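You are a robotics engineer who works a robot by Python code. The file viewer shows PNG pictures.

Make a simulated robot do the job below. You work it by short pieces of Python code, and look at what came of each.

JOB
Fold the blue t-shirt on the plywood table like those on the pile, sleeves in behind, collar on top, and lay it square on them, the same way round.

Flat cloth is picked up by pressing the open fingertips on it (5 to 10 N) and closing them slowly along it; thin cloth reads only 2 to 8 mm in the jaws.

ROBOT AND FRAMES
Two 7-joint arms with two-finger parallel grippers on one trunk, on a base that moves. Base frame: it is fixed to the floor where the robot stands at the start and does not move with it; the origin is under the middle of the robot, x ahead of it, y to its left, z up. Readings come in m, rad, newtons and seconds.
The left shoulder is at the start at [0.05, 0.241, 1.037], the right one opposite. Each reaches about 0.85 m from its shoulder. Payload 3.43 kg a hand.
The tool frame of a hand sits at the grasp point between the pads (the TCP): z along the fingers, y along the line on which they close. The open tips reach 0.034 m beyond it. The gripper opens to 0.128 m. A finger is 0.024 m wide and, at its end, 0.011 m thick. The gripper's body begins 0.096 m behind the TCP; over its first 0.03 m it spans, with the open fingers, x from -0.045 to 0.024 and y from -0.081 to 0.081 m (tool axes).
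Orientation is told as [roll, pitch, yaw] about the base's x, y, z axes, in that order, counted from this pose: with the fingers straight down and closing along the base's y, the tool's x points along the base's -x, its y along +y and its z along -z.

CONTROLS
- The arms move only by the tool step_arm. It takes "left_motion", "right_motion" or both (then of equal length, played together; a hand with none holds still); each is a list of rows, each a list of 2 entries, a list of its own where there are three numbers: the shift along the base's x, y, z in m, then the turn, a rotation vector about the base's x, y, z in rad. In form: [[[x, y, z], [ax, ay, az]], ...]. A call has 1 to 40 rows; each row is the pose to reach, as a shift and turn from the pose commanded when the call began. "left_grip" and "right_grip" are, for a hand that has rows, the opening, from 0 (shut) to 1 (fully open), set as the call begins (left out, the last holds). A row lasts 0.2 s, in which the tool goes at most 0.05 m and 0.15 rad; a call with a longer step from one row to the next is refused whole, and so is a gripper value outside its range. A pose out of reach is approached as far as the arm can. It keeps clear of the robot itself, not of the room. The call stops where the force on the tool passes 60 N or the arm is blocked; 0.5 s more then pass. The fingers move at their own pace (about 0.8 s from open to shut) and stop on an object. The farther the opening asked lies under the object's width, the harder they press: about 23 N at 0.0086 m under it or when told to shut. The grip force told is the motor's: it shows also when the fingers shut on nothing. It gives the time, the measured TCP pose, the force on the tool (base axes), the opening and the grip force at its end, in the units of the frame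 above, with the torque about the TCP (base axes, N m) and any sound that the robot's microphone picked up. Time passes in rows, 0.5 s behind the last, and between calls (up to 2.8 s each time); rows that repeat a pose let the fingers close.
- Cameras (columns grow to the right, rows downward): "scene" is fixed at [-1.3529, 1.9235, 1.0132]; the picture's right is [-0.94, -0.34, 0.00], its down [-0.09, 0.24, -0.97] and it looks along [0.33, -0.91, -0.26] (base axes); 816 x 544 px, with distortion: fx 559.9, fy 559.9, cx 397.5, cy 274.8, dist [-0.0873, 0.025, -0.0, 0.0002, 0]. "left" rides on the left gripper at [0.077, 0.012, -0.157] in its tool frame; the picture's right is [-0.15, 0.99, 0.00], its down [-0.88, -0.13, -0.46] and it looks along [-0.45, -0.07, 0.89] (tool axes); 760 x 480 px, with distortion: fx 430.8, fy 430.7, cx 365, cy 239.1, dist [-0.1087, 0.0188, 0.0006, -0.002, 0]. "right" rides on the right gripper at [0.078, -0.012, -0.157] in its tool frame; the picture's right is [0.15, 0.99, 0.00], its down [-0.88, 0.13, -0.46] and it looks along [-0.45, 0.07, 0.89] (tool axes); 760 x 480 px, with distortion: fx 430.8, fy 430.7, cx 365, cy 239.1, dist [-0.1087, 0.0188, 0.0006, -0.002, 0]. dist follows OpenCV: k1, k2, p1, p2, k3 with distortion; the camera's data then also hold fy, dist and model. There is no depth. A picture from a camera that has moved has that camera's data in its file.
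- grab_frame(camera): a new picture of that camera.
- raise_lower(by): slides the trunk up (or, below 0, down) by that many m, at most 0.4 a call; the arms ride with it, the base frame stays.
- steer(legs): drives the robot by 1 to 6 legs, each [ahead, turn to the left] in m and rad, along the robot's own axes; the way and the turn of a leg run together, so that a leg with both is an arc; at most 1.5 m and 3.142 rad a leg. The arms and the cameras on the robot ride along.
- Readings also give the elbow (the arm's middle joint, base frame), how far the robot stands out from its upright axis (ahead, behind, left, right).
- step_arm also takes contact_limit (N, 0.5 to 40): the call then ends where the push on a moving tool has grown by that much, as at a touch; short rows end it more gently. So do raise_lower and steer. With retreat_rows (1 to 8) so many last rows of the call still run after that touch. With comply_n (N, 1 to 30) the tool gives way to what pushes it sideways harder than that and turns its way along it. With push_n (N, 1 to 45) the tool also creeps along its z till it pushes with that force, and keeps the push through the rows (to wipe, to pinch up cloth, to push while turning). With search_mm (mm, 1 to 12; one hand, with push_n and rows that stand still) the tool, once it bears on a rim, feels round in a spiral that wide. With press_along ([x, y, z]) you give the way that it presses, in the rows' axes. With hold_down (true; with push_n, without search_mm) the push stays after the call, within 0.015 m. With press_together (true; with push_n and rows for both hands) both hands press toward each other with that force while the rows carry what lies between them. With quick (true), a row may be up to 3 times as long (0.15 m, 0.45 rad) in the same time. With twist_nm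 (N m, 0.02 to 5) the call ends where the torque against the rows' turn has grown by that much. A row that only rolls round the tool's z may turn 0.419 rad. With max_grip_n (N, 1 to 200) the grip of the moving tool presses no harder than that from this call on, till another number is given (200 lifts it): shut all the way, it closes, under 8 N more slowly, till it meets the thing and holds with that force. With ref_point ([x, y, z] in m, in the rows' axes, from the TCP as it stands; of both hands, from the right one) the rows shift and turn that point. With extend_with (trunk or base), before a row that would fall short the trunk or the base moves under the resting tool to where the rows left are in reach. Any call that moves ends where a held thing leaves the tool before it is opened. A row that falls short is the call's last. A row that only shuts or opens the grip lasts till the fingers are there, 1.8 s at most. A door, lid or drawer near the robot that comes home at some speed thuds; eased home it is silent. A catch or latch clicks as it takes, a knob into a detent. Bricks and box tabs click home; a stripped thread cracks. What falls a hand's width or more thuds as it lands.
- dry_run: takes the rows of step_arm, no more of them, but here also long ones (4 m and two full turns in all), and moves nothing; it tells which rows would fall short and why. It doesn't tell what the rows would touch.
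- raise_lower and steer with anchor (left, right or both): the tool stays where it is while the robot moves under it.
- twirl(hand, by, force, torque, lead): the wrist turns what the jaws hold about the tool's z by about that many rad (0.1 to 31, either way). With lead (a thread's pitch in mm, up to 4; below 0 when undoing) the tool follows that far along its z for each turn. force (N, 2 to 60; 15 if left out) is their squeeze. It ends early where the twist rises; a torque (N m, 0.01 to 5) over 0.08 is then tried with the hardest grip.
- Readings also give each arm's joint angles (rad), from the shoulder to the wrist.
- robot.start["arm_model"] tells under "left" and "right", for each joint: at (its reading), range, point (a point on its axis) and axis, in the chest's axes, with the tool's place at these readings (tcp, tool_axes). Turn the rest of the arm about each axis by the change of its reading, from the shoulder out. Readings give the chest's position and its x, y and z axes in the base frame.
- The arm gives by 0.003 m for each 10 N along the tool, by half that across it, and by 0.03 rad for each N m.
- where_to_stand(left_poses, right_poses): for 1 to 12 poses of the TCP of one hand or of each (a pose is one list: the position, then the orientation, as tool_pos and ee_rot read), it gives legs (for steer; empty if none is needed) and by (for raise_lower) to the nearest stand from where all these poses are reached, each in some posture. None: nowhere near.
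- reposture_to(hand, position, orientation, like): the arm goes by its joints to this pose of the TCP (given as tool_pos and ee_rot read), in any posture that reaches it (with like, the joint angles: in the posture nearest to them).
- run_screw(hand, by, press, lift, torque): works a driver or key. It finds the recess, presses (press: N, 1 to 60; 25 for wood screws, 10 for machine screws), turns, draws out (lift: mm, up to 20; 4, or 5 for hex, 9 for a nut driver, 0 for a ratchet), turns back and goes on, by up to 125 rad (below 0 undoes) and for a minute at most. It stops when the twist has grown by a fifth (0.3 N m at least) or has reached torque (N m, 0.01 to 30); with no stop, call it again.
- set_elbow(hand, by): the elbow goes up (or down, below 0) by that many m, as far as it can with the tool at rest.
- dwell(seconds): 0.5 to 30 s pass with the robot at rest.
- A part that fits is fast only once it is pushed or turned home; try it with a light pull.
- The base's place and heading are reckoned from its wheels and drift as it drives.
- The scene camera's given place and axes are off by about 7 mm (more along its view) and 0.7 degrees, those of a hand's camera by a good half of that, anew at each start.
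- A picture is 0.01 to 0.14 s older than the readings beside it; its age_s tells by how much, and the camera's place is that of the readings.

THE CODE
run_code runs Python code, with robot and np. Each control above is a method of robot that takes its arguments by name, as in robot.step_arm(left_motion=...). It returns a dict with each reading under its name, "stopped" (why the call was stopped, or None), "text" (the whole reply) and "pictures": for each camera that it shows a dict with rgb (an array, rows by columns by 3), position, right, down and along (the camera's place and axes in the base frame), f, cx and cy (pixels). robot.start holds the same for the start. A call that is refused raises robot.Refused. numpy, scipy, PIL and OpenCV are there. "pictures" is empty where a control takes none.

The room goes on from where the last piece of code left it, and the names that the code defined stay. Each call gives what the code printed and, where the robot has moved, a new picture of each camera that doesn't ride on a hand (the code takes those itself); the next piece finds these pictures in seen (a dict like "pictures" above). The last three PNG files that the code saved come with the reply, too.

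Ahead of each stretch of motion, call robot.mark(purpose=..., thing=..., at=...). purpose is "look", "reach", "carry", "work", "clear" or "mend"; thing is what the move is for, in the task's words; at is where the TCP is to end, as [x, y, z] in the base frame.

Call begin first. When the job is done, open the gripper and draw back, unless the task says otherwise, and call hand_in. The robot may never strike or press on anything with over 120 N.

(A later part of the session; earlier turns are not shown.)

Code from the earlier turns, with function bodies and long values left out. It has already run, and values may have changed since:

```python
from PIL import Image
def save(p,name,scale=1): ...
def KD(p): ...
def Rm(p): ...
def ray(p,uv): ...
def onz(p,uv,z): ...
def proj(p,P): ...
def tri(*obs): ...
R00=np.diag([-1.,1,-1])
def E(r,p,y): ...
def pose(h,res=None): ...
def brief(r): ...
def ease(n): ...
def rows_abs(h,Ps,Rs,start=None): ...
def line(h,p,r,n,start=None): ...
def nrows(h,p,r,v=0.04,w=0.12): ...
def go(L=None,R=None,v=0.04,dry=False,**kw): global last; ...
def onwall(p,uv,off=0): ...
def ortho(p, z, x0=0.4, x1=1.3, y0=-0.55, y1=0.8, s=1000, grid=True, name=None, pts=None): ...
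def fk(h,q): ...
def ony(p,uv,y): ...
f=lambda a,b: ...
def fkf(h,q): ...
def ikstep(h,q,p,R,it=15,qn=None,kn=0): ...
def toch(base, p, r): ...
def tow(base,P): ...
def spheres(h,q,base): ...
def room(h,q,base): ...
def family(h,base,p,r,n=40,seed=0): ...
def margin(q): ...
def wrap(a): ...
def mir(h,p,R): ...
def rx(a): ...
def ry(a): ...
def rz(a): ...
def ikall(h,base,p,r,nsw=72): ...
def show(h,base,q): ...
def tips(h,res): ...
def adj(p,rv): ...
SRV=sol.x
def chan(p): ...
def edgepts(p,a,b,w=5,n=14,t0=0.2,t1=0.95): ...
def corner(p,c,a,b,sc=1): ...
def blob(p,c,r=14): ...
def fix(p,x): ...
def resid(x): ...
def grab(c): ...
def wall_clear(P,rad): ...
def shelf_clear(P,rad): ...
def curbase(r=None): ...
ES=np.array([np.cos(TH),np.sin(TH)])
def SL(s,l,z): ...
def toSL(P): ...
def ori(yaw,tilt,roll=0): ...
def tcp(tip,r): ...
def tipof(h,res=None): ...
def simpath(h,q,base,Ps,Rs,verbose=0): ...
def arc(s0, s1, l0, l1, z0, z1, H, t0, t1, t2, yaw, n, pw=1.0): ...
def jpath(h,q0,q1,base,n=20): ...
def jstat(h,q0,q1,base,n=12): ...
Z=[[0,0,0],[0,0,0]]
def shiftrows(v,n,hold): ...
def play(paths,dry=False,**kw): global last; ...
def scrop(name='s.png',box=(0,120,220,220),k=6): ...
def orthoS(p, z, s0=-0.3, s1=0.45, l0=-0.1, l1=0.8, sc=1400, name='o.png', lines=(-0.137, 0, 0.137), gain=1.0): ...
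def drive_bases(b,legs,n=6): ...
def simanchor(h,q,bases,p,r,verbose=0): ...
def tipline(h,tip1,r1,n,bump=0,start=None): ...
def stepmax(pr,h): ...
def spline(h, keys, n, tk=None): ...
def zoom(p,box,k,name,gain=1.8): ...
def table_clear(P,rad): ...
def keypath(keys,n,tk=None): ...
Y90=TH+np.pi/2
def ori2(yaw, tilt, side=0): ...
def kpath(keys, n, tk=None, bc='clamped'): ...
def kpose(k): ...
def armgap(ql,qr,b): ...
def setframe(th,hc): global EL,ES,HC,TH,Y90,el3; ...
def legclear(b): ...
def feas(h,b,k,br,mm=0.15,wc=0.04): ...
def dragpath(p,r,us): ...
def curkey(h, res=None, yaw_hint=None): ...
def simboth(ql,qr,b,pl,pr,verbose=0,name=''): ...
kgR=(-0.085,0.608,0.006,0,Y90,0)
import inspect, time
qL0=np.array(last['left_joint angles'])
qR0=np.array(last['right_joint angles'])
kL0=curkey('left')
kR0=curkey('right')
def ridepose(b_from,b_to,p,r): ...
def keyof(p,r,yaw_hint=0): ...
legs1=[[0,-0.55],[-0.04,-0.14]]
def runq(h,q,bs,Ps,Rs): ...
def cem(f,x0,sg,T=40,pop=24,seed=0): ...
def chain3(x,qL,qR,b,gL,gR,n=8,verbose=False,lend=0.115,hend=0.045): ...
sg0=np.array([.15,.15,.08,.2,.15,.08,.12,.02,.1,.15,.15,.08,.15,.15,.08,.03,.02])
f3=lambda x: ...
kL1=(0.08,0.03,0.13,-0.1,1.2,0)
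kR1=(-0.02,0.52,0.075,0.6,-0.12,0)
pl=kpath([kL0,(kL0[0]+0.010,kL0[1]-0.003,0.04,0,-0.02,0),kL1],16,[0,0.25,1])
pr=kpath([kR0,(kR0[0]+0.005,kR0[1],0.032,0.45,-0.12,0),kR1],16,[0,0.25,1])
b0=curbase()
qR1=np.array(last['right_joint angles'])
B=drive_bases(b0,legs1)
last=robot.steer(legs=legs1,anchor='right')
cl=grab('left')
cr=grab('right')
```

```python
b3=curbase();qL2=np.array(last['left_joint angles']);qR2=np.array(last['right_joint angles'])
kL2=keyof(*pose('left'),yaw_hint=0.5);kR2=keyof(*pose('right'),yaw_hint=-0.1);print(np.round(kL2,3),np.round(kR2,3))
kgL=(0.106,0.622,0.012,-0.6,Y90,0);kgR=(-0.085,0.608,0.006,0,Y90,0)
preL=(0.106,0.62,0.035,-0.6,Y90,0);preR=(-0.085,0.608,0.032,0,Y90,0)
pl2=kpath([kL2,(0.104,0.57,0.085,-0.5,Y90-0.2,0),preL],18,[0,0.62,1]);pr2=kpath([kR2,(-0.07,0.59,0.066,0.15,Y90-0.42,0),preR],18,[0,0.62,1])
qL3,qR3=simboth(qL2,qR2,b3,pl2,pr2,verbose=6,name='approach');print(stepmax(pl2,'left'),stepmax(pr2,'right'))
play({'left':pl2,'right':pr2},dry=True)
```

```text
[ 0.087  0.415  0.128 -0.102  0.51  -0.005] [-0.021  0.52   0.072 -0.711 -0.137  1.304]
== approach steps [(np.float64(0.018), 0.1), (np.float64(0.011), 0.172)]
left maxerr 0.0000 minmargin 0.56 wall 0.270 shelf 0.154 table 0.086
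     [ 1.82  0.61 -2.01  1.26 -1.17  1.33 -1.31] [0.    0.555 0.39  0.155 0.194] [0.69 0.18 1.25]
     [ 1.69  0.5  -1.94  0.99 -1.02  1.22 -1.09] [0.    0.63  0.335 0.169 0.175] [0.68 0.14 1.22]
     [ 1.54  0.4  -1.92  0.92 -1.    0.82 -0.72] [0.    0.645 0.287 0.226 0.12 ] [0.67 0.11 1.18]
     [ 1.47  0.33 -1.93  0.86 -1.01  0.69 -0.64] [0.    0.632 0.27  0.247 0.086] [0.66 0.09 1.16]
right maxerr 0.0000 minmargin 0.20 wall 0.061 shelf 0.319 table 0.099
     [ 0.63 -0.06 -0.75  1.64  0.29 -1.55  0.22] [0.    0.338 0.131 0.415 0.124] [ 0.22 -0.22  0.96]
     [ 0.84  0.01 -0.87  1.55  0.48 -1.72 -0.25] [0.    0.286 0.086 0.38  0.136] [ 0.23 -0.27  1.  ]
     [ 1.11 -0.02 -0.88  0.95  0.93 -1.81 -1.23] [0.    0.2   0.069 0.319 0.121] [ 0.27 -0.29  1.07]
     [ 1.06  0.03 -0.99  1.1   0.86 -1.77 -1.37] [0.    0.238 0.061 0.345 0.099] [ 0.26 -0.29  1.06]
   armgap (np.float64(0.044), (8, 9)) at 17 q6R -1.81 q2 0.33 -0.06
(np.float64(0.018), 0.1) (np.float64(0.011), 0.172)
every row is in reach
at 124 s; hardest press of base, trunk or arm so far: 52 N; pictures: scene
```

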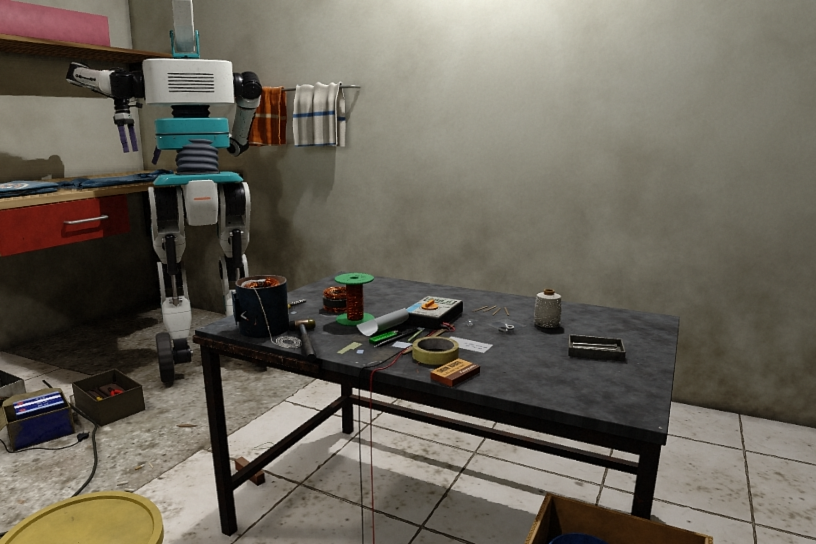

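```python
kR2=curkey('right');print(np.round(kR2,3))
pr2=kpath([kR2,(-0.07,0.59,0.066,0.18,Y90-0.48,0),preR],18,[0,0.62,1])
qL3,qR3=simboth(qL2,qR2,b3,pl2,pr2,verbose=6,name='approach');sm=stepmax(pr2,'right');print(sm)
d=robot.dry_run(left_motion=rows_abs('left',*pl2),right_motion=rows_abs('right',*pr2))['text'];print(d)
if sm[1]<0.149 and 'every row' in d:
    play({'left':pl2,'right':pr2},left_grip=0.35,right_grip=0.35)
    cl=grab('left');cr=grab('right')
    Image.fromarray(np.hstack([cl['rgb'],cr['rgb']])).save('a.png')
    A=orthoS(cl,0.806,s0=-0.2,s1=0.2,l0=0.45,l1=0.78,sc=2000,name=None,gain=1.6);B_=orthoS(cr,0.806,s0=-0.2,s1=0.2,l0=0.45,l1=0.78,sc=2000,name=None,gain=1.8)
    Image.fromarray(np.hstack([A,B_])).save('o.png')
```

```text
[-0.021  0.52   0.072  0.593 -0.136  0.   ]
== approach steps [(np.float64(0.018), 0.1), (np.float64(0.01), 0.143)]
left maxerr 0.0000 minmargin 0.56 wall 0.270 shelf 0.154 table 0.086
     [ 1.82  0.61 -2.01  1.26 -1.17  1.33 -1.31] [0.    0.555 0.39  0.155 0.194] [0.69 0.18 1.25]
     [ 1.69  0.5  -1.94  0.99 -1.02  1.22 -1.09] [0.    0.63  0.335 0.169 0.175] [0.68 0.14 1.22]
     [ 1.54  0.4  -1.92  0.92 -1.    0.82 -0.72] [0.    0.645 0.287 0.226 0.12 ] [0.67 0.11 1.18]
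     [ 1.47  0.33 -1.93  0.86 -1.01  0.69 -0.64] [0.    0.632 0.27  0.247 0.086] [0.66 0.09 1.16]
right maxerr 0.0000 minmargin 0.21 wall 0.062 shelf 0.329 table 0.099
     [ 0.63 -0.06 -0.75  1.64  0.3  -1.55  0.22] [0.    0.339 0.13  0.415 0.124] [ 0.22 -0.22  0.96]
     [ 0.85  0.03 -0.69  1.41  0.74 -1.69 -0.37] [0.    0.317 0.078 0.366 0.136] [ 0.23 -0.27  1.01]
     [ 1.07  0.02 -0.88  1.09  0.88 -1.8  -1.14] [0.    0.209 0.063 0.33  0.122] [ 0.26 -0.29  1.06]
     [ 1.06  0.03 -0.99  1.1   0.85 -1.77 -1.37] [0.    0.237 0.062 0.345 0.099] [ 0.26 -0.29  1.06]
   armgap (np.float64(0.044), (8, 9)) at 17 q6R -1.8 q2 0.33 -0.06
(np.float64(0.01), 0.143)
every row is in reach
t 127.8 stopped None
  left [ 0.7449 -0.3042  0.8644] [-0.003  0.599  1.44 ] F [-0.1, 0.4, 0.5] gap 0.0446 gf 0.1 elb [0.663, 0.094, 1.159]
  right [ 0.5547 -0.2874  0.8674] [ 0.002 -0.002  1.443] F [-0.5, -0.6, 0.0] gap 0.045 gf 0.1 elb [0.258, -0.293, 1.057]
   left joints allow a turn about the tool's z of: [2.443, -4.014] | right joints allow a turn about the tool's z of: [3.316, -1.745] | trunk travel left (down, up): [-0.369, 0.032] | robot x, y, heading: [0.1867, 0.1, -0.771] | stands out: [0.73, 0.28, 0.4, 0.3] | chest position: [0.1861, 0.1008, 1.1977] | hardest press of base, trunk or arm so far: 52 N | stops so far: 2
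   left tip [0.1056 0.6199] 0.8363 [1.463, 0.346, -1.906, 0.869, -1.047, 0.695, -0.628]
   right tip [-0.0853  0.6077] 0.8334 [1.063, 0.021, -0.984, 1.094, 0.848, -1.773, -1.375]
at 128 s; hardest press of base, trunk or arm so far: 52 N; pictures: scene, a.png, o.png
```

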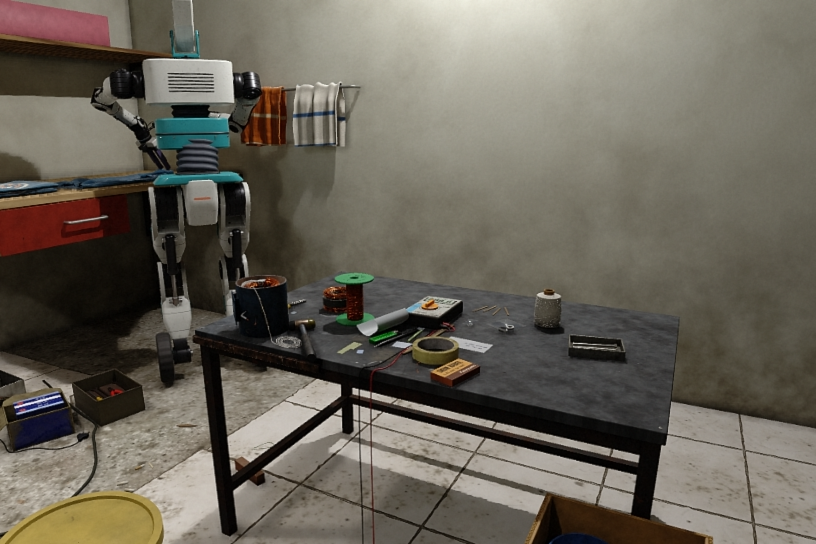

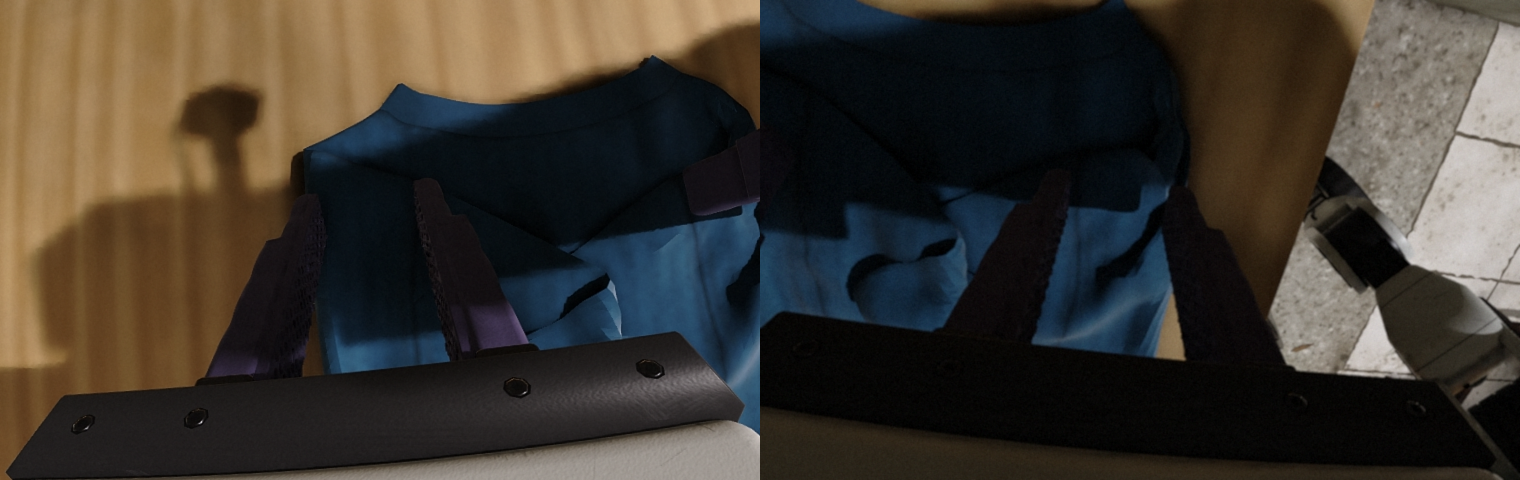

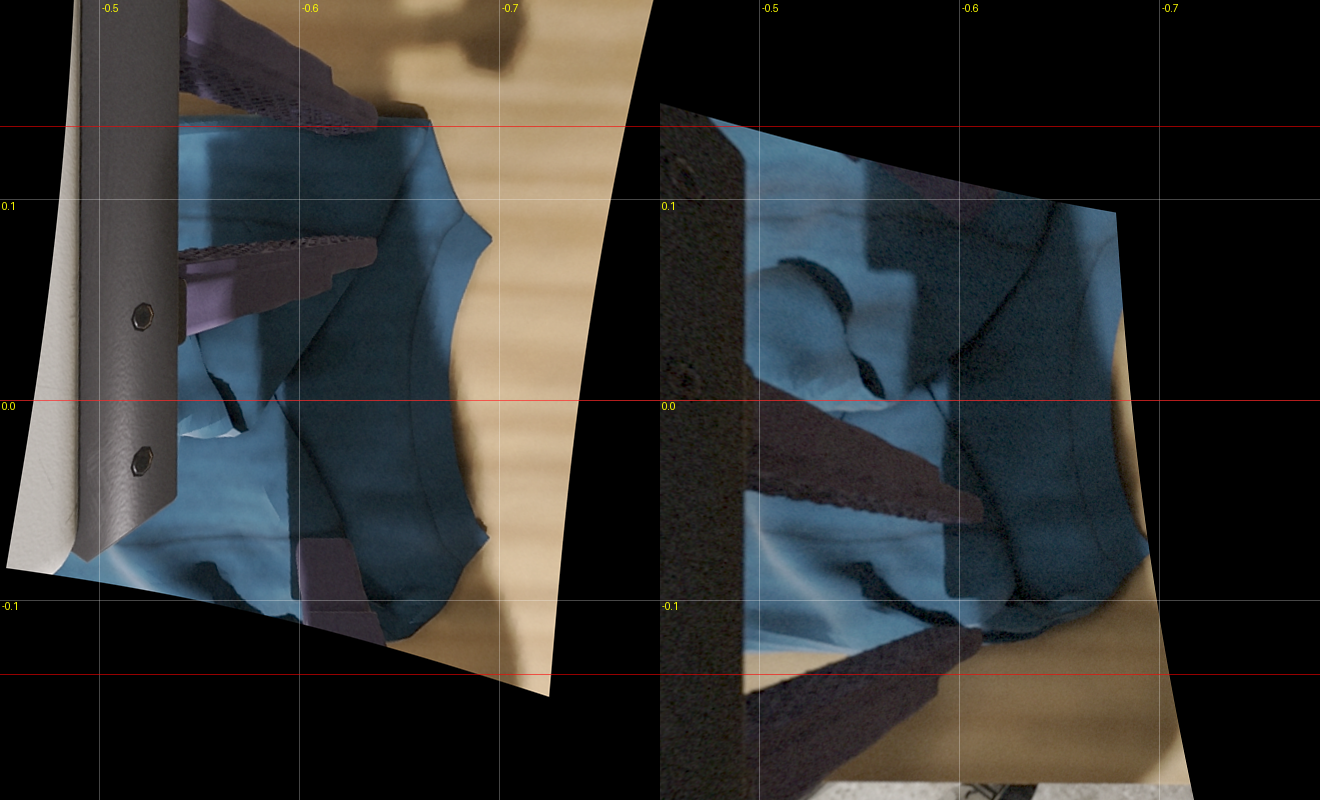

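```python
kgL=(0.103,0.622,0.018,-0.6,Y90,0);kgR=(-0.083,0.608,0.012,0,Y90,0)
robot.mark(purpose='reach',thing='shoulders of the blue t-shirt',at=[float(v) for v in kpose(kgR)[0]])
play({'left':kpath([preL,kgL],3),'right':kpath([preR,kgR],3)})
print(Z)
last=robot.step_arm(left_motion=[[[0,0,0],[0,0,0]]]*9,right_motion=[[[0,0,0],[0,0,0]]]*9,push_n=7.5,press_along=[0,0,-1]);brief(last)
print(tipof('left'),tipof('right'))
```

```text
t 128.9 stopped None
  left [ 0.7423 -0.3057  0.8468] [0.005 0.602 1.454] F [1.4, 0.6, 2.1] gap 0.0446 gf 0.1 elb [0.658, 0.09, 1.147]
  right [ 0.5574 -0.2881  0.847 ] [-0.002  0.005  1.45 ] F [-1.7, -0.9, 0.0] gap 0.045 gf 0.1 elb [0.258, -0.288, 1.051]
   left joints allow a turn about the tool's z of: [2.443, -4.014] | right joints allow a turn about the tool's z of: [3.491, -1.745] | trunk travel left (down, up): [-0.369, 0.032] | robot x, y, heading: [0.1867, 0.1, -0.771] | stands out: [0.73, 0.28, 0.39, 0.3] | chest position: [0.186, 0.1008, 1.1977] | hardest press of base, trunk or arm so far: 52 N | stops so far: 2
   left tip [0.1032 0.6218] 0.8188 [1.421, 0.326, -1.894, 0.831, -1.044, 0.677, -0.648]
   right tip [-0.0824  0.6083] 0.813 [1.042, 0.012, -1.004, 1.056, 0.827, -1.723, -1.398]
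[[0, 0, 0], [0, 0, 0]]
t 130.9 stopped None
  left [ 0.7421 -0.3061  0.839 ] [0.002 0.607 1.452] F [0.0, 2.0, 7.4] gap 0.0446 gf 0.1 elb [0.656, 0.088, 1.14]
  right [ 0.5571 -0.288   0.8393] [0.    0.007 1.45 ] F [-1.1, -1.3, 6.3] gap 0.045 gf 0.1 elb [0.258, -0.286, 1.049]
   left joints allow a turn about the tool's z of: [2.269, -4.014] | right joints allow a turn about the tool's z of: [3.491, -1.745] | trunk travel left (down, up): [-0.369, 0.032] | robot x, y, heading: [0.1867, 0.1, -0.771] | stands out: [0.73, 0.28, 0.39, 0.3] | chest position: [0.1853, 0.1015, 1.1978] | hardest press of base, trunk or arm so far: 52 N | stops so far: 2
[ 0.7397 -0.3253  0.8111] [ 0.5571 -0.2882  0.8053]
at 131 s; hardest press of base, trunk or arm so far: 52 N; pictures: scene
```

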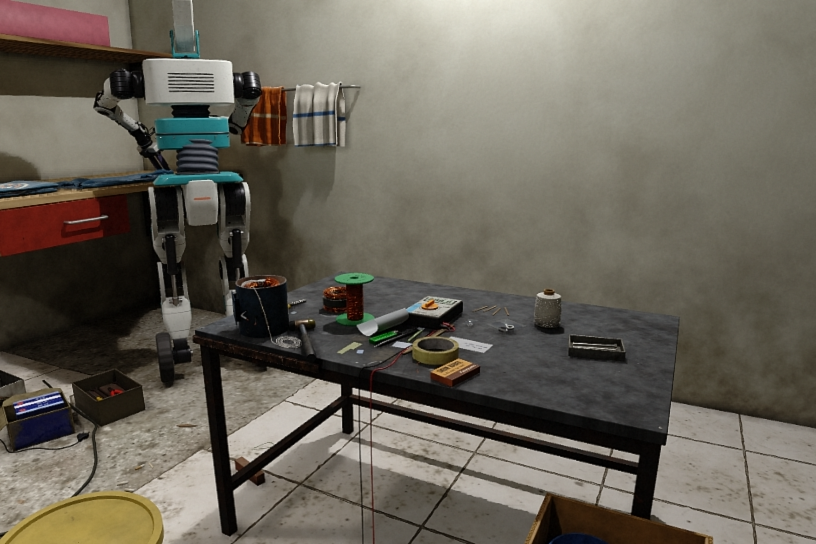

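```python
es=np.r_[ES,0]
prof=[0.003,0.007,0.011,0.013,0.013,0.013,0.013,0.013,0.013]
Lr=[[list(map(float,-es*d)),[0,0,0]] for d in prof];Rr=[[list(map(float,es*d*0.85)),[0,0,0]] for d in prof]
print(robot.dry_run(left_motion=Lr,right_motion=Rr)['text'])
def boxpts(p,r):
    R=r.as_matrix()@R00;g=np.array([[x,y,z] for x in np.linspace(-0.045,0.024,8) for y in np.linspace(-0.081,0.081,17) for z in np.linspace(-0.14,-0.096,5)]);return p+g@R.T
from scipy.spatial import cKDTree
def boxgap(a,b): return cKDTree(boxpts(*a)).query(boxpts(*b))[0].min().round(4)
pL,rL=pose('left');pR,rR=pose('right')
print(boxgap((pL,rL),(pR,rR)),boxgap((pL-es*0.013,rL),(pR+es*0.011,rR)))
```

```text
every row is in reach
0.0244 0.0049
at 131 s; hardest press of base, trunk or arm so far: 52 N; pictures: scene
```

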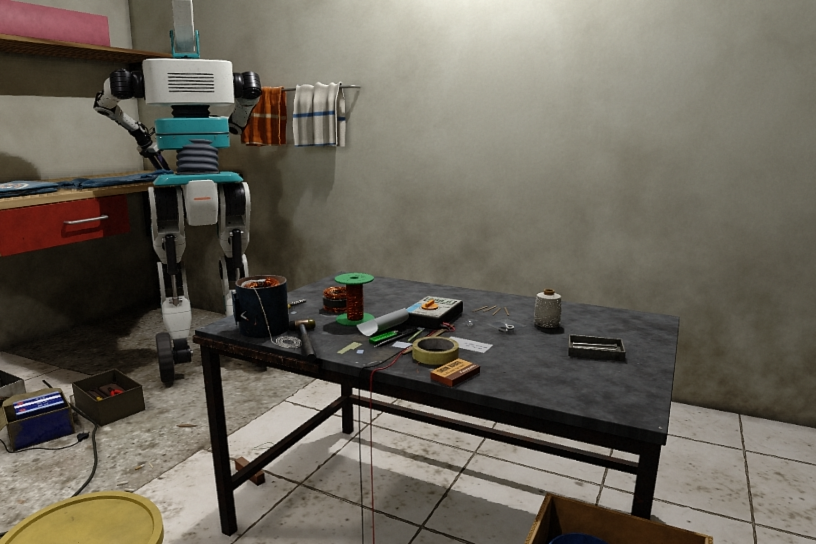

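```python
prof=[0.003,0.006,0.009,0.011,0.011,0.011,0.011,0.011,0.011]
Lr=[[list(map(float,-es*d)),[0,0,0]] for d in prof];Rr=[[list(map(float,es*d)),[0,0,0]] for d in prof]
last=robot.step_arm(left_motion=Lr,right_motion=Rr,left_grip=0,right_grip=0,push_n=7.5,press_along=[0,0,-1],max_grip_n=7.5);brief(last)
print(toSL(tipof('left')),tipof('left')[2],toSL(tipof('right')),tipof('right')[2])
cl=grab('left');cr=grab('right')
Image.fromarray((255*(np.hstack([cl['rgb'],cr['rgb']])/255.)**(1/1.7)).astype(np.uint8)).save('a.png')
```

```text
t 133.4 stopped None
  left [ 0.7312 -0.3055  0.8389] [-0.004  0.611  1.447] F [0.5, 0.6, 6.9] gap 0.0158 gf 3.2 elb [0.659, 0.092, 1.145]
  right [ 0.5673 -0.2893  0.8393] [-0.004  0.003  1.452] F [-2.5, 0.4, 7.1] gap 0.0179 gf 2.2 elb [0.268, -0.28, 1.055]
   left joints allow a turn about the tool's z of: [2.443, -4.014] | right joints allow a turn about the tool's z of: [3.316, -1.571] | trunk travel left (down, up): [-0.369, 0.032] | robot x, y, heading: [0.1867, 0.1, -0.771] | stands out: [0.71, 0.28, 0.4, 0.3] | chest position: [0.1849, 0.1016, 1.1977] | hardest press of base, trunk or arm so far: 52 N | stops so far: 2
[[0.0923 0.6232]] 0.8110516816056984 [[-0.0723  0.6082]] 0.8053004249982987
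at 135 s; hardest press of base, trunk or arm so far: 52 N; pictures: scene, a.png
```

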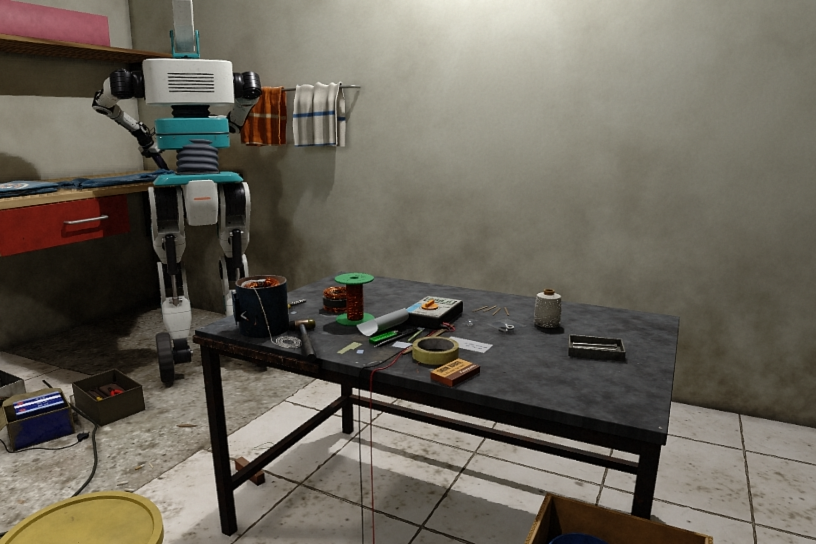

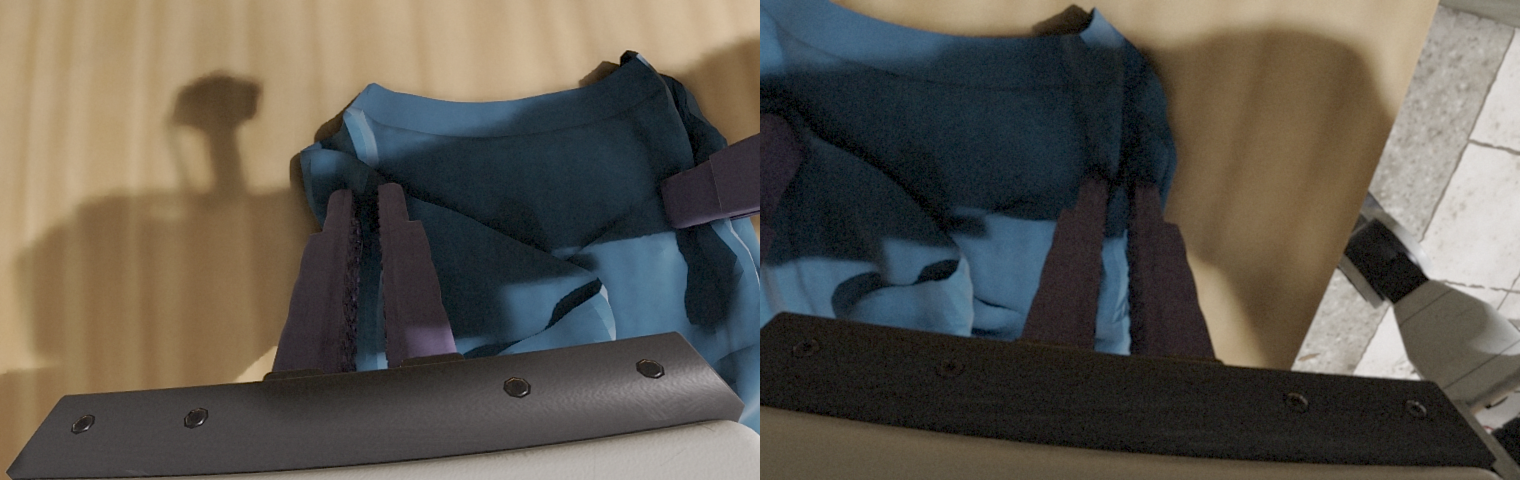

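```python
b3=curbase();qL3=np.array(last['left_joint angles']);qR3=np.array(last['right_joint angles'])
gL=tuple(curkey('left'));gR=tuple(curkey('right'));print(np.round(gL,3),np.round(gR,3))
f3=lambda x:chain3(x,qL3,qR3,b3,gL,gR,lend=0.11)+6*max(0,x[3]-0.45)**2+3*max(0,x[12]-0.0)**2+3*max(0,-1.15-x[9])**2+20*(x[16]-0.25)**2
x0=np.array([-0.7,0.0,0,0.52,0.45,0,0.4,0.04,0.3,-1.1,0.05,0,0.1,0.2,0,0.33,0.22])
best,sg=cem(f3,x0,sg0*0.7,T=50,seed=2);print(best[0],best[1].round(2));aL,aR,eL,eR,be,_,_=chain3(best[1],qL3,qR3,b3,gL,gR,verbose=True,lend=0.11)
print(boxgap(kpose(aL),kpose(aR)),boxgap(kpose(eL),kpose(eR)))
```

```text
[ 0.092  0.623  0.01  -0.611  1.447  0.   ] [-0.072  0.608  0.004 -0.003  1.452  0.   ]
0.17205305178950636 [-0.79  0.1   0.07  0.51  0.56 -0.02  0.46 -0.05  0.22 -0.69  0.13 -0.01
  0.12  0.39 -0.02  0.35  0.22]
err 0.0000 margin 0.18 q4 0.61 gap 0.058 [0.067 0.172 0.09 ] leg 0.092 base [ 0.141  0.111 -0.088  1.198]
 aL [ 0.092  0.354  0.226 -0.794  1.517  0.1  ] aR [-0.072  0.354  0.221  0.514  1.427  0.555] 
 eL [ 0.092  0.11   0.045 -0.686  1.439  0.135] eR [-0.072  0.11   0.045  0.123  1.422  0.387]
   [ 2.05  1.42 -2.04  1.93 -1.23  0.78 -0.52] [ 0.88 -0.1  -0.79  1.81  0.94 -1.64 -1.02] (np.float64(0.15), (8, 9))
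   [ 1.65  0.09 -1.71  0.75 -0.77  1.01 -1.12] [ 0.61  0.47 -0.28  2.29  0.96 -1.79 -0.76] (np.float64(0.15), (8, 9))
   [ 1.36  0.4  -1.7   0.61 -0.78  1.14 -1.71] [ 0.79 -0.23 -1.05  1.42  0.29 -1.71 -0.4 ] (np.float64(0.095), (8, 9))
0.1309 0.075
at 135 s; hardest press of base, trunk or arm so far: 52 N; pictures: none, as the robot has not moved
```

```python
for x in ([-0.8,0.0,0,0.55,0.5,0,0.4,0.03,0.26,-1.15,0.0,0,0.2,0.2,0,0.35,0.225],
          [-0.8,0.0,0,0.6,0.55,0,0.45,0.0,0.23,-1.05,0.05,0,0.15,0.3,0,0.35,0.225],
          [-0.8,0.0,0,0.7,0.45,0,0.4,0.04,0.28,-1.15,0.0,0,0.15,0.2,0,0.35,0.225]):
    chain3(np.array(x),qL3,qR3,b3,gL,gR,verbose=True,lend=0.12)
```

```text
err 0.0000 margin 0.04 q4 0.65 gap 0.061 [0.069 0.148 0.056] leg 0.091 base [ 0.214  0.094 -0.111  1.198]
 aL [ 0.092  0.35   0.23  -0.8    1.446  0.   ] aR [-0.072  0.35   0.225  0.55   1.446  0.5  ] 
 eL [ 0.092  0.12   0.045 -1.15   1.446  0.   ] eR [-0.072  0.12   0.045  0.2    1.446  0.2  ]
   [ 1.91  1.39 -1.89  1.8  -1.03  0.91 -0.7 ] [ 0.91 -0.13 -0.76  1.74  1.   -1.67 -1.04] (np.float64(0.16), (8, 9))
   [ 1.7   0.31 -1.73  1.16 -0.77  0.97 -0.97] [ 0.58  0.43 -0.27  2.47  1.04 -1.92 -0.61] (np.float64(0.16), (8, 9))
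   [ 1.11  0.57 -1.48  0.65 -0.48  1.35 -1.92] [ 0.73 -0.19 -1.05  1.59  0.47 -1.81 -0.35] (np.float64(0.143), (8, 9))
err 0.0000 margin 0.10 q4 0.47 gap 0.064 [0.066 0.148 0.065] leg 0.092 base [ 0.185  0.102 -0.091  1.198]
 aL [ 0.092  0.35   0.23  -0.8    1.446  0.   ] aR [-0.072  0.35   0.225  0.6    1.446  0.55 ] 
 eL [ 0.092  0.12   0.045 -1.05   1.446  0.05 ] eR [-0.072  0.12   0.045  0.15   1.446  0.3  ]
   [ 1.91  1.39 -1.89  1.8  -1.03  0.91 -0.7 ] [ 0.87 -0.1  -0.75  1.77  1.02 -1.62 -1.09] (np.float64(0.168), (8, 9))
   [ 1.67  0.17 -1.71  0.9  -0.74  1.08 -1.08] [ 0.52  0.48 -0.2   2.42  1.05 -1.79 -0.74] (np.float64(0.168), (8, 9))
   [ 1.18  0.43 -1.51  0.47 -0.55  1.37 -1.93] [ 0.74 -0.19 -1.05  1.55  0.36 -1.79 -0.37] (np.float64(0.134), (8, 9))
err 0.0000 margin 0.05 q4 0.70 gap 0.064 [0.068 0.148 0.056] leg 0.091 base [ 0.224  0.092 -0.091  1.198]
 aL [ 0.092  0.35   0.23  -0.8    1.446  0.   ] aR [-0.072  0.35   0.225  0.7    1.446  0.45 ] 
 eL [ 0.092  0.12   0.045 -1.15   1.446  0.   ] eR [-0.072  0.12   0.045  0.15   1.446  0.2  ]
   [ 1.91  1.39 -1.89  1.8  -1.03  0.91 -0.7 ] [ 0.88 -0.13 -0.68  1.64  1.13 -1.65 -1.14] (np.float64(0.169), (8, 9))
   [ 1.71  0.3  -1.74  1.19 -0.78  0.95 -0.96] [ 0.44  0.47 -0.1   2.46  1.21 -1.82 -0.69] (np.float64(0.169), (8, 9))
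   [ 1.1   0.58 -1.48  0.7  -0.49  1.33 -1.91] [ 0.74 -0.21 -1.07  1.59  0.46 -1.86 -0.3 ] (np.float64(0.137), (8, 9))
at 135 s; hardest press of base, trunk or arm so far: 52 N; pictures: none, as the robot has not moved
```

```python
aL=(0.092,0.35,0.23,-0.8,Y90,0.0);aR=(-0.072,0.335,0.222,0.55,Y90,0.5)
mL=(0.092,0.563,0.075,-0.65,Y90,0.0);mR=(-0.072,0.548,0.068,0.13,Y90,0.15)
pl=kpath([gL,mL,aL],16,[0,0.34,1]);pr=kpath([gR,mR,aR],16,[0,0.34,1])
simboth(qL3,qR3,b3,pl,pr,verbose=4,name='lift');print(stepmax(pl,'left'),stepmax(pr,'right'))
print([boxgap((a,b),(c,d)) for a,b,c,d in zip(*pl,*pr)][:6])
play({'left':pl,'right':pr},dry=True)
```

```text
== lift steps [(np.float64(0.034), 0.019), (np.float64(0.031), 0.07)]
left maxerr 0.0000 minmargin 0.58 wall 0.272 shelf 0.148 table 0.063
     [ 1.42  0.34 -1.91  0.89 -1.07  0.63 -0.61] [0.    0.655 0.272 0.259 0.063] [0.66 0.1  1.15]
     [ 1.57  0.57 -1.97  1.23 -1.12  0.6  -0.5 ] [0.    0.599 0.327 0.215 0.115] [0.69 0.16 1.19]
     [ 1.75  0.96 -1.97  1.61 -1.14  0.66 -0.51] [0.    0.592 0.434 0.202 0.19 ] [0.7  0.28 1.23]
     [ 1.88  1.3  -1.92  1.78 -1.06  0.83 -0.65] [0.    0.65  0.533 0.16  0.251] [0.66 0.38 1.22]
     [ 1.91  1.39 -1.89  1.8  -1.03  0.91 -0.7 ] [0.    0.675 0.564 0.148 0.268] [0.65 0.41 1.22]
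right maxerr 0.0000 minmargin 0.25 wall 0.064 shelf 0.324 table 0.074
     [ 1.06 -0.02 -1.    0.98  0.82 -1.69 -1.42] [0.    0.32  0.076 0.356 0.074] [ 0.27 -0.28  1.05]
     [ 1.01  0.04 -0.92  1.28  0.88 -1.75 -1.29] [0.    0.261 0.064 0.346 0.125] [ 0.25 -0.29  1.04]
     [ 0.95 -0.   -0.82  1.58  0.95 -1.75 -1.13] [0.    0.253 0.078 0.35  0.197] [ 0.25 -0.28  1.03]
     [ 0.91 -0.11 -0.79  1.72  0.98 -1.69 -1.03] [0.    0.29  0.11  0.329 0.218] [ 0.27 -0.25  1.02]
     [ 0.9  -0.15 -0.79  1.74  0.97 -1.66 -1.01] [0.    0.248 0.122 0.324 0.214] [ 0.27 -0.23  1.02]
   armgap (np.float64(0.025), (8, 9)) at 0 q6R -1.76 q2 0.34 -0.15
(np.float64(0.034), 0.019) (np.float64(0.031), 0.07)
[np.float64(0.0058), np.float64(0.0074), np.float64(0.0124), np.float64(0.0203), np.float64(0.0301), np.float64(0.0411)]
every row is in reach
at 135 s; hardest press of base, trunk or arm so far: 52 N; pictures: scene
```

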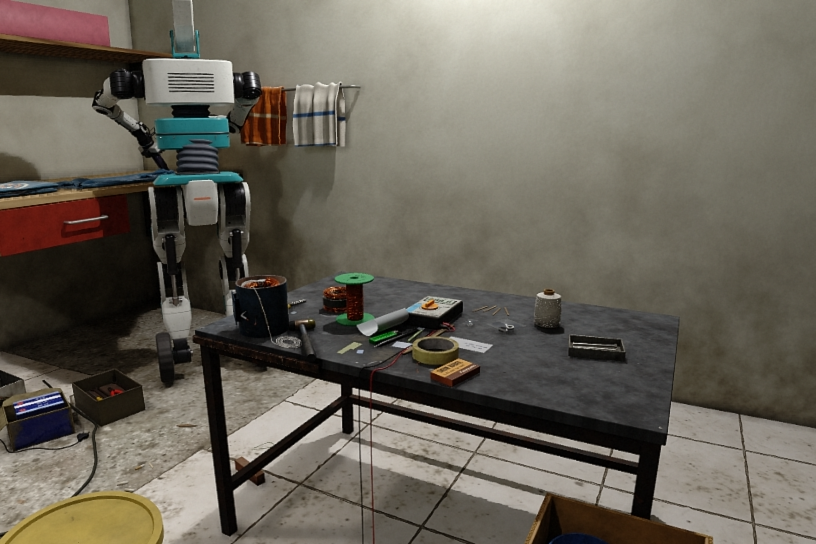

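```python
robot.mark(purpose='work',thing='blue t-shirt: fold the collar end over onto the hem',at=[float(v) for v in kpose((-0.072,0.135,0.045,0.2,Y90,0.2))[0]])
hold=lambda h,pr,n:([pose(h)[0]]*n+list(pr[0]),[pose(h)[1]]*n+list(pr[1]))
play({'left':hold('left',pl,1),'right':hold('right',pr,1)},left_grip=0,right_grip=0,max_grip_n=200)
def look(g=1.6):
    global cl,cr
    cl=grab('left');cr=grab('right')
    Image.fromarray((255*(np.hstack([cl['rgb'],cr['rgb']])/255.)**(1/g)).astype(np.uint8)).save('a.png')
look();scrop('s.png',(0,80,220,220),6)
```

```text
t 138.5 stopped None
  left [ 0.7658 -0.0289  1.0501] [0.014 0.789 1.452] F [-0.2, -1.4, 0.5] gap 0.0053 gf 16.9 elb [0.652, 0.405, 1.215]
  right [ 0.5866 -0.0341  1.0435] [-0.569 -0.478  1.733] F [0.5, -2.5, 0.1] gap 0.0061 gf 10.1 elb [0.272, -0.237, 1.019]
   left joints allow a turn about the tool's z of: [2.269, -3.665] | right joints allow a turn about the tool's z of: [0.698, -2.094] | trunk travel left (down, up): [-0.369, 0.032] | robot x, y, heading: [0.1867, 0.1, -0.771] | stands out: [0.54, 0.28, 0.6, 0.3] | chest position: [0.1861, 0.1006, 1.1978] | hardest press of base, trunk or arm so far: 52 N | stops so far: 2
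   left tip [0.0917 0.3491] 1.0261 [1.894, 1.396, -1.876, 1.796, -1.035, 0.918, -0.695]
   right tip [-0.0713  0.3346] 1.0181 [0.899, -0.147, -0.801, 1.737, 0.976, -1.646, -1.018]
at 139 s; hardest press of base, trunk or arm so far: 52 N; pictures: scene, a.png, s.png
```

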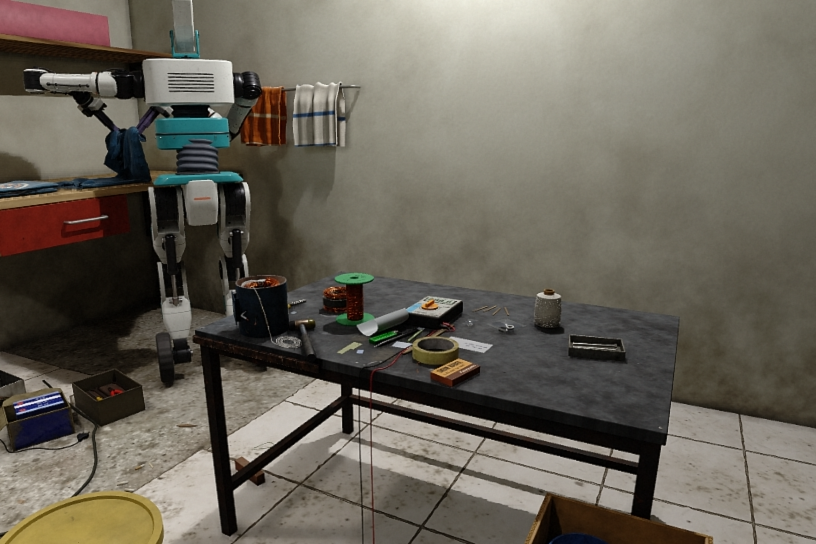

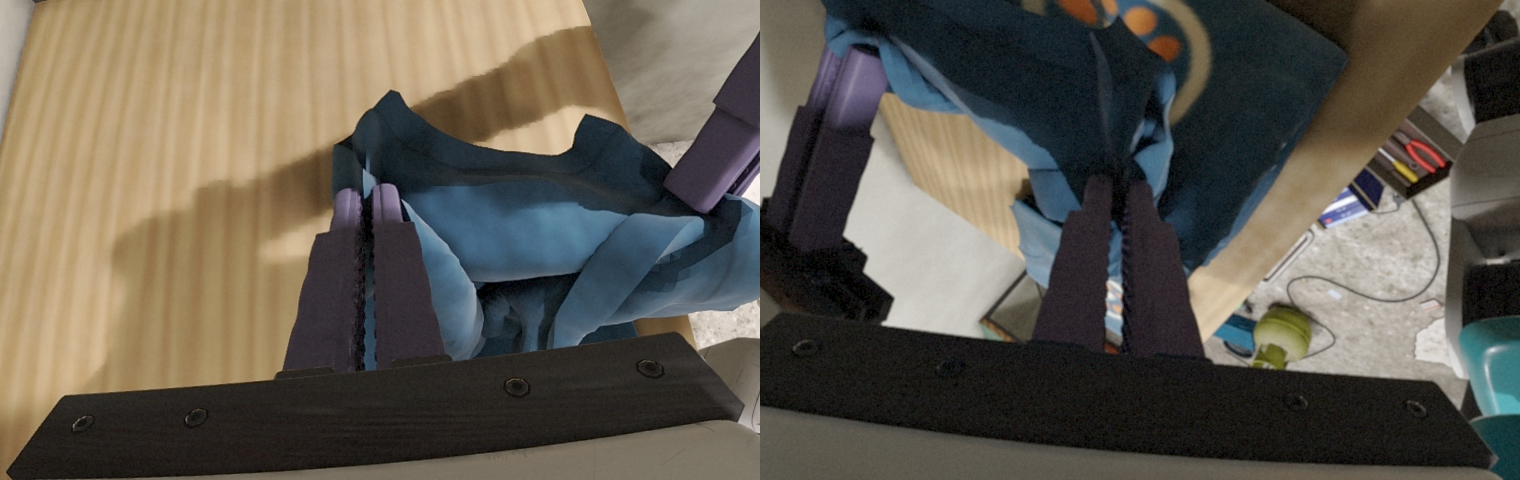

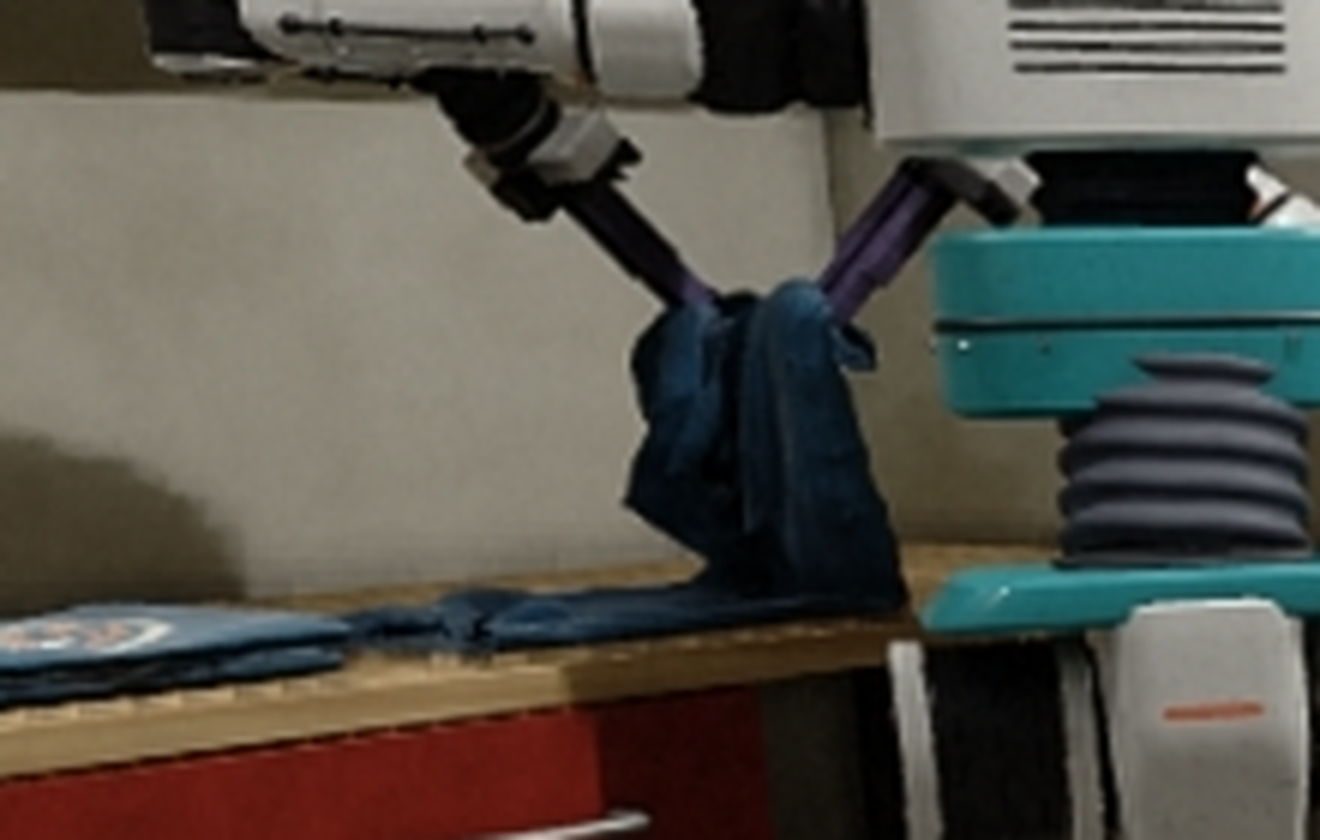

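```python
b=curbase();qL=np.array(last['left_joint angles']);qR=np.array(last['right_joint angles'])
legs2=[[0,0.40],[0.03,0.25]]
B=drive_bases(b,legs2);print(np.round(B[-1],3),min(legclear(x) for x in B))
qL4=simanchor('left',qL,B,*pose('left'));qR4=simanchor('right',qR,B,*pose('right'))
eL=(0.088,0.125,0.05,-1.15,Y90,0);eR=(-0.076,0.145,0.05,0.2,Y90,0.2)
simboth(qL4,qR4,B[-1],kpath([aL,eL],14),kpath([aR,eR],14),name='down')
last=robot.steer(legs=legs2,anchor='both');brief(last)
print(last['left_joint angles'],last['right_joint angles'])
kL=keyof(*pose('left'),yaw_hint=Y90);kR=keyof(*pose('right'),yaw_hint=Y90);print(np.round(kL,3),np.round(kR,3))
look();scrop('s.png',(0,80,220,220),6)
```

```text
[ 0.215  0.093 -0.121  1.198] 0.085
left anchor maxerr 0.0000 minmargin 0.69 wall 0.564 shelf 0.149 table 0.264 [ 1.7   0.32 -1.73  1.17 -0.79  0.98 -0.96] [0.6  0.37 1.23]
right anchor maxerr 0.0000 minmargin 0.05 wall 0.088 shelf 0.326 table 0.104 [ 0.58  0.4  -0.35  2.46  0.98 -1.89 -0.6 ] [ 0.39 -0.29  0.97]
== down steps [(np.float64(0.032), 0.037), (np.float64(0.028), 0.049)]
left maxerr 0.0000 minmargin 0.71 wall 0.567 shelf 0.151 table 0.061
right maxerr 0.0000 minmargin 0.05 wall 0.092 shelf 0.325 table 0.093
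   armgap (np.float64(0.148), (8, 9)) at 0 q6R -1.93 q2 0.34 -0.14
t 145.9 stopped None
  left [ 0.7665 -0.0325  1.0492] [0.01  0.791 1.447] F [-1.4, 2.0, -1.6] gap 0.0053 gf 17.0 elb [0.604, 0.37, 1.229]
  right [ 0.587 -0.037  1.044] [-0.565 -0.478  1.724] F [1.3, -0.4, 0.8] gap 0.0061 gf 9.7 elb [0.393, -0.285, 0.967]
   trunk travel left (down, up): [-0.369, 0.032] | robot x, y, heading: [0.2134, 0.0908, -0.131] | stands out: [0.63, 0.28, 0.39, 0.42] | chest position: [0.2161, 0.0925, 1.1981] | hardest press of base, trunk or arm so far: 52 N | stops so far: 2
[1.682, 0.344, -1.71, 1.189, -0.815, 0.974, -0.941] [0.588, 0.382, -0.354, 2.452, 0.97, -1.902, -0.606]
[ 0.093  0.353  0.224 -0.791  1.44  -0.007] [-0.07   0.338  0.218  0.548  1.441  0.495]
at 147 s; hardest press of base, trunk or arm so far: 52 N; pictures: scene, a.png, s.png
```

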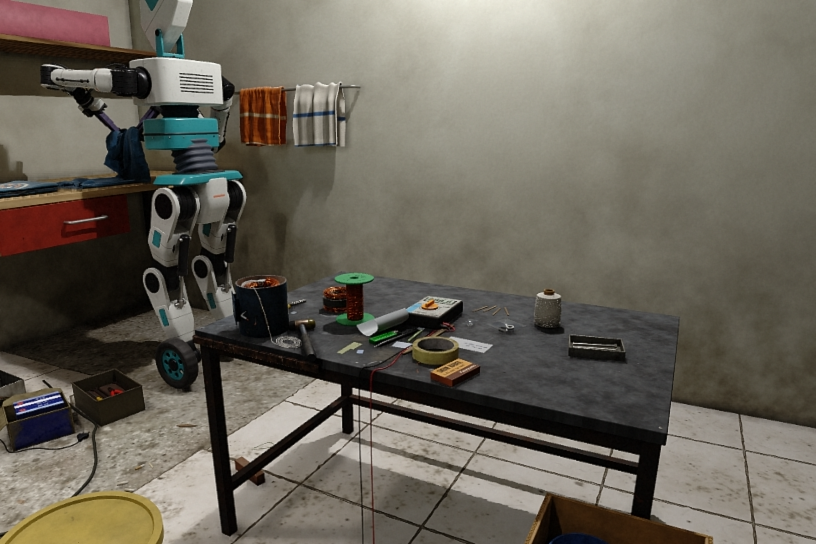

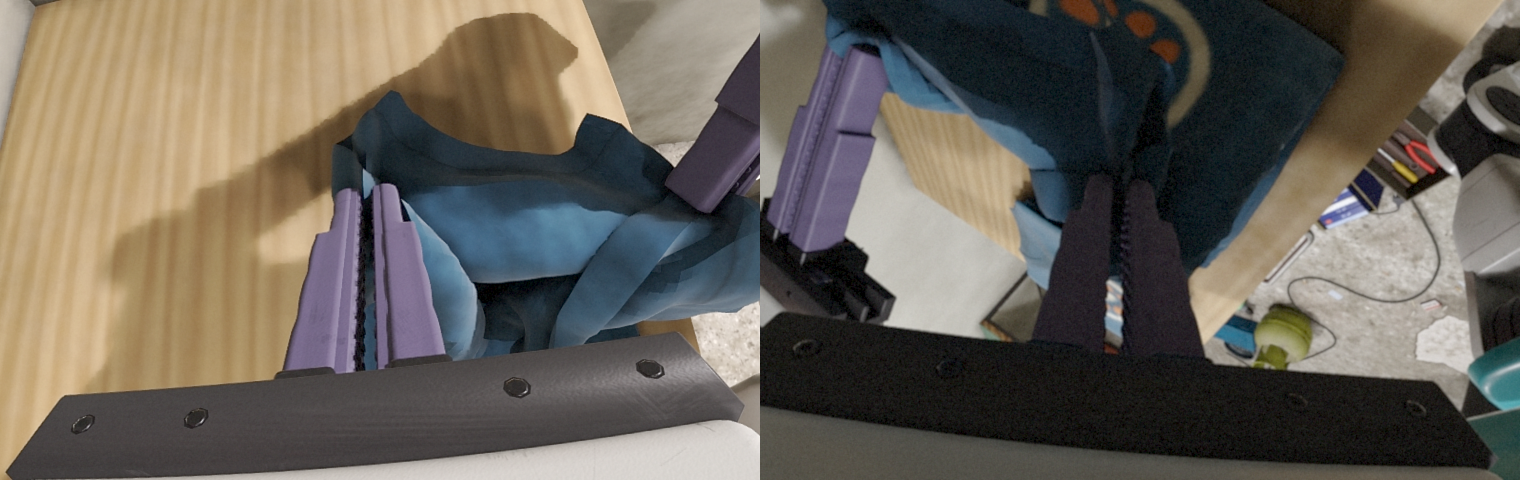

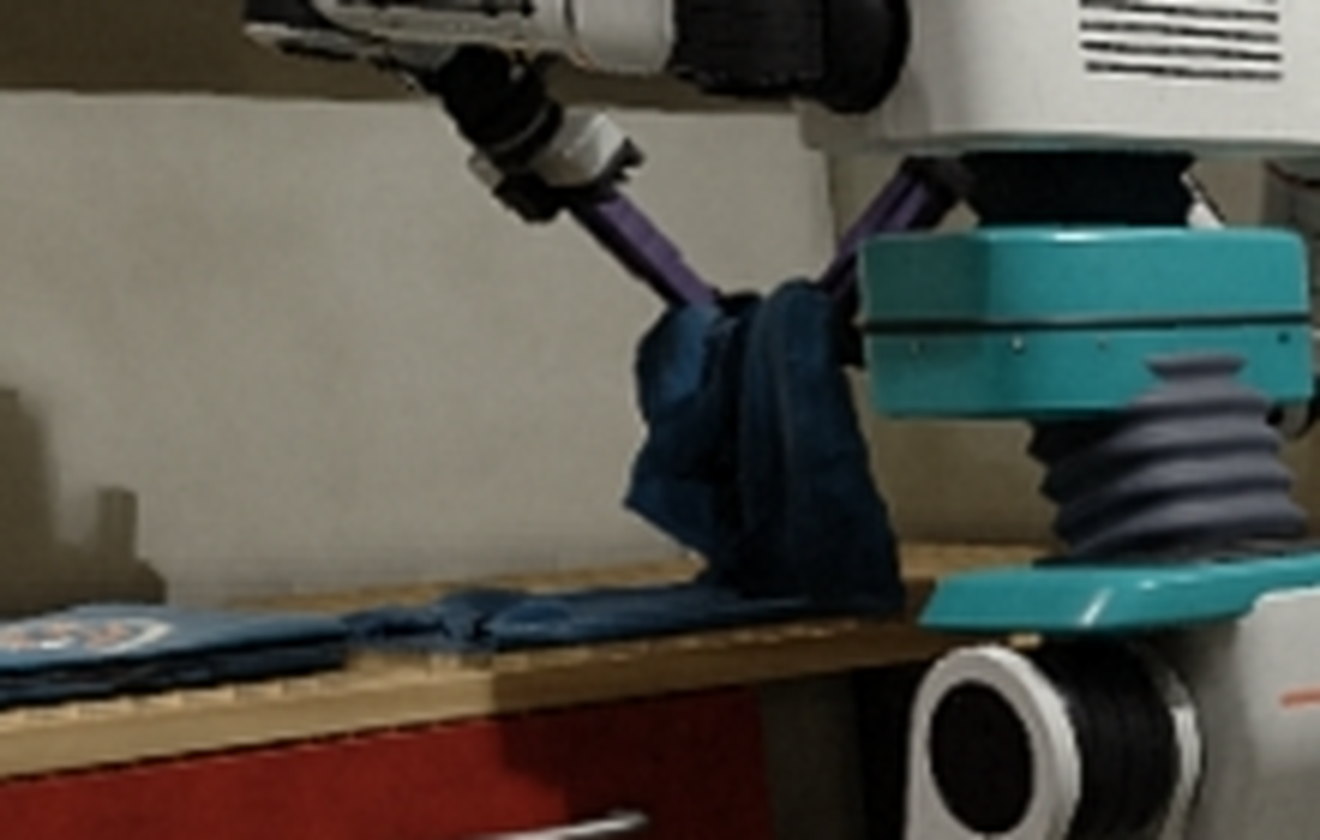

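```python
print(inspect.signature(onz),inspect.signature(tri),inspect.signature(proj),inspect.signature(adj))
sc=adj(robot.grab_frame(camera='scene')['pictures']['scene'],SRV)
P=onz(cr,585,57,0.812) if len(inspect.signature(onz).parameters)==4 else onz(cr,(585,57),0.812);print(P,toSL(P))
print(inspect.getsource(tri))
zoom(cr,(100,0,620,340),2.5,'z.png',gain=2.2)
```

```text
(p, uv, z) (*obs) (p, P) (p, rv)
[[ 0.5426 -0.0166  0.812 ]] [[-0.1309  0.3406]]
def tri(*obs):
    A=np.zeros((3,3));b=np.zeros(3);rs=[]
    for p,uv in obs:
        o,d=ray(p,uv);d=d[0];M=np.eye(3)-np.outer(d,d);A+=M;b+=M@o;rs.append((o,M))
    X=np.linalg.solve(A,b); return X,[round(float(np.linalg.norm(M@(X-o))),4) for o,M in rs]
at 147 s; hardest press of base, trunk or arm so far: 52 N; pictures: z.png
```

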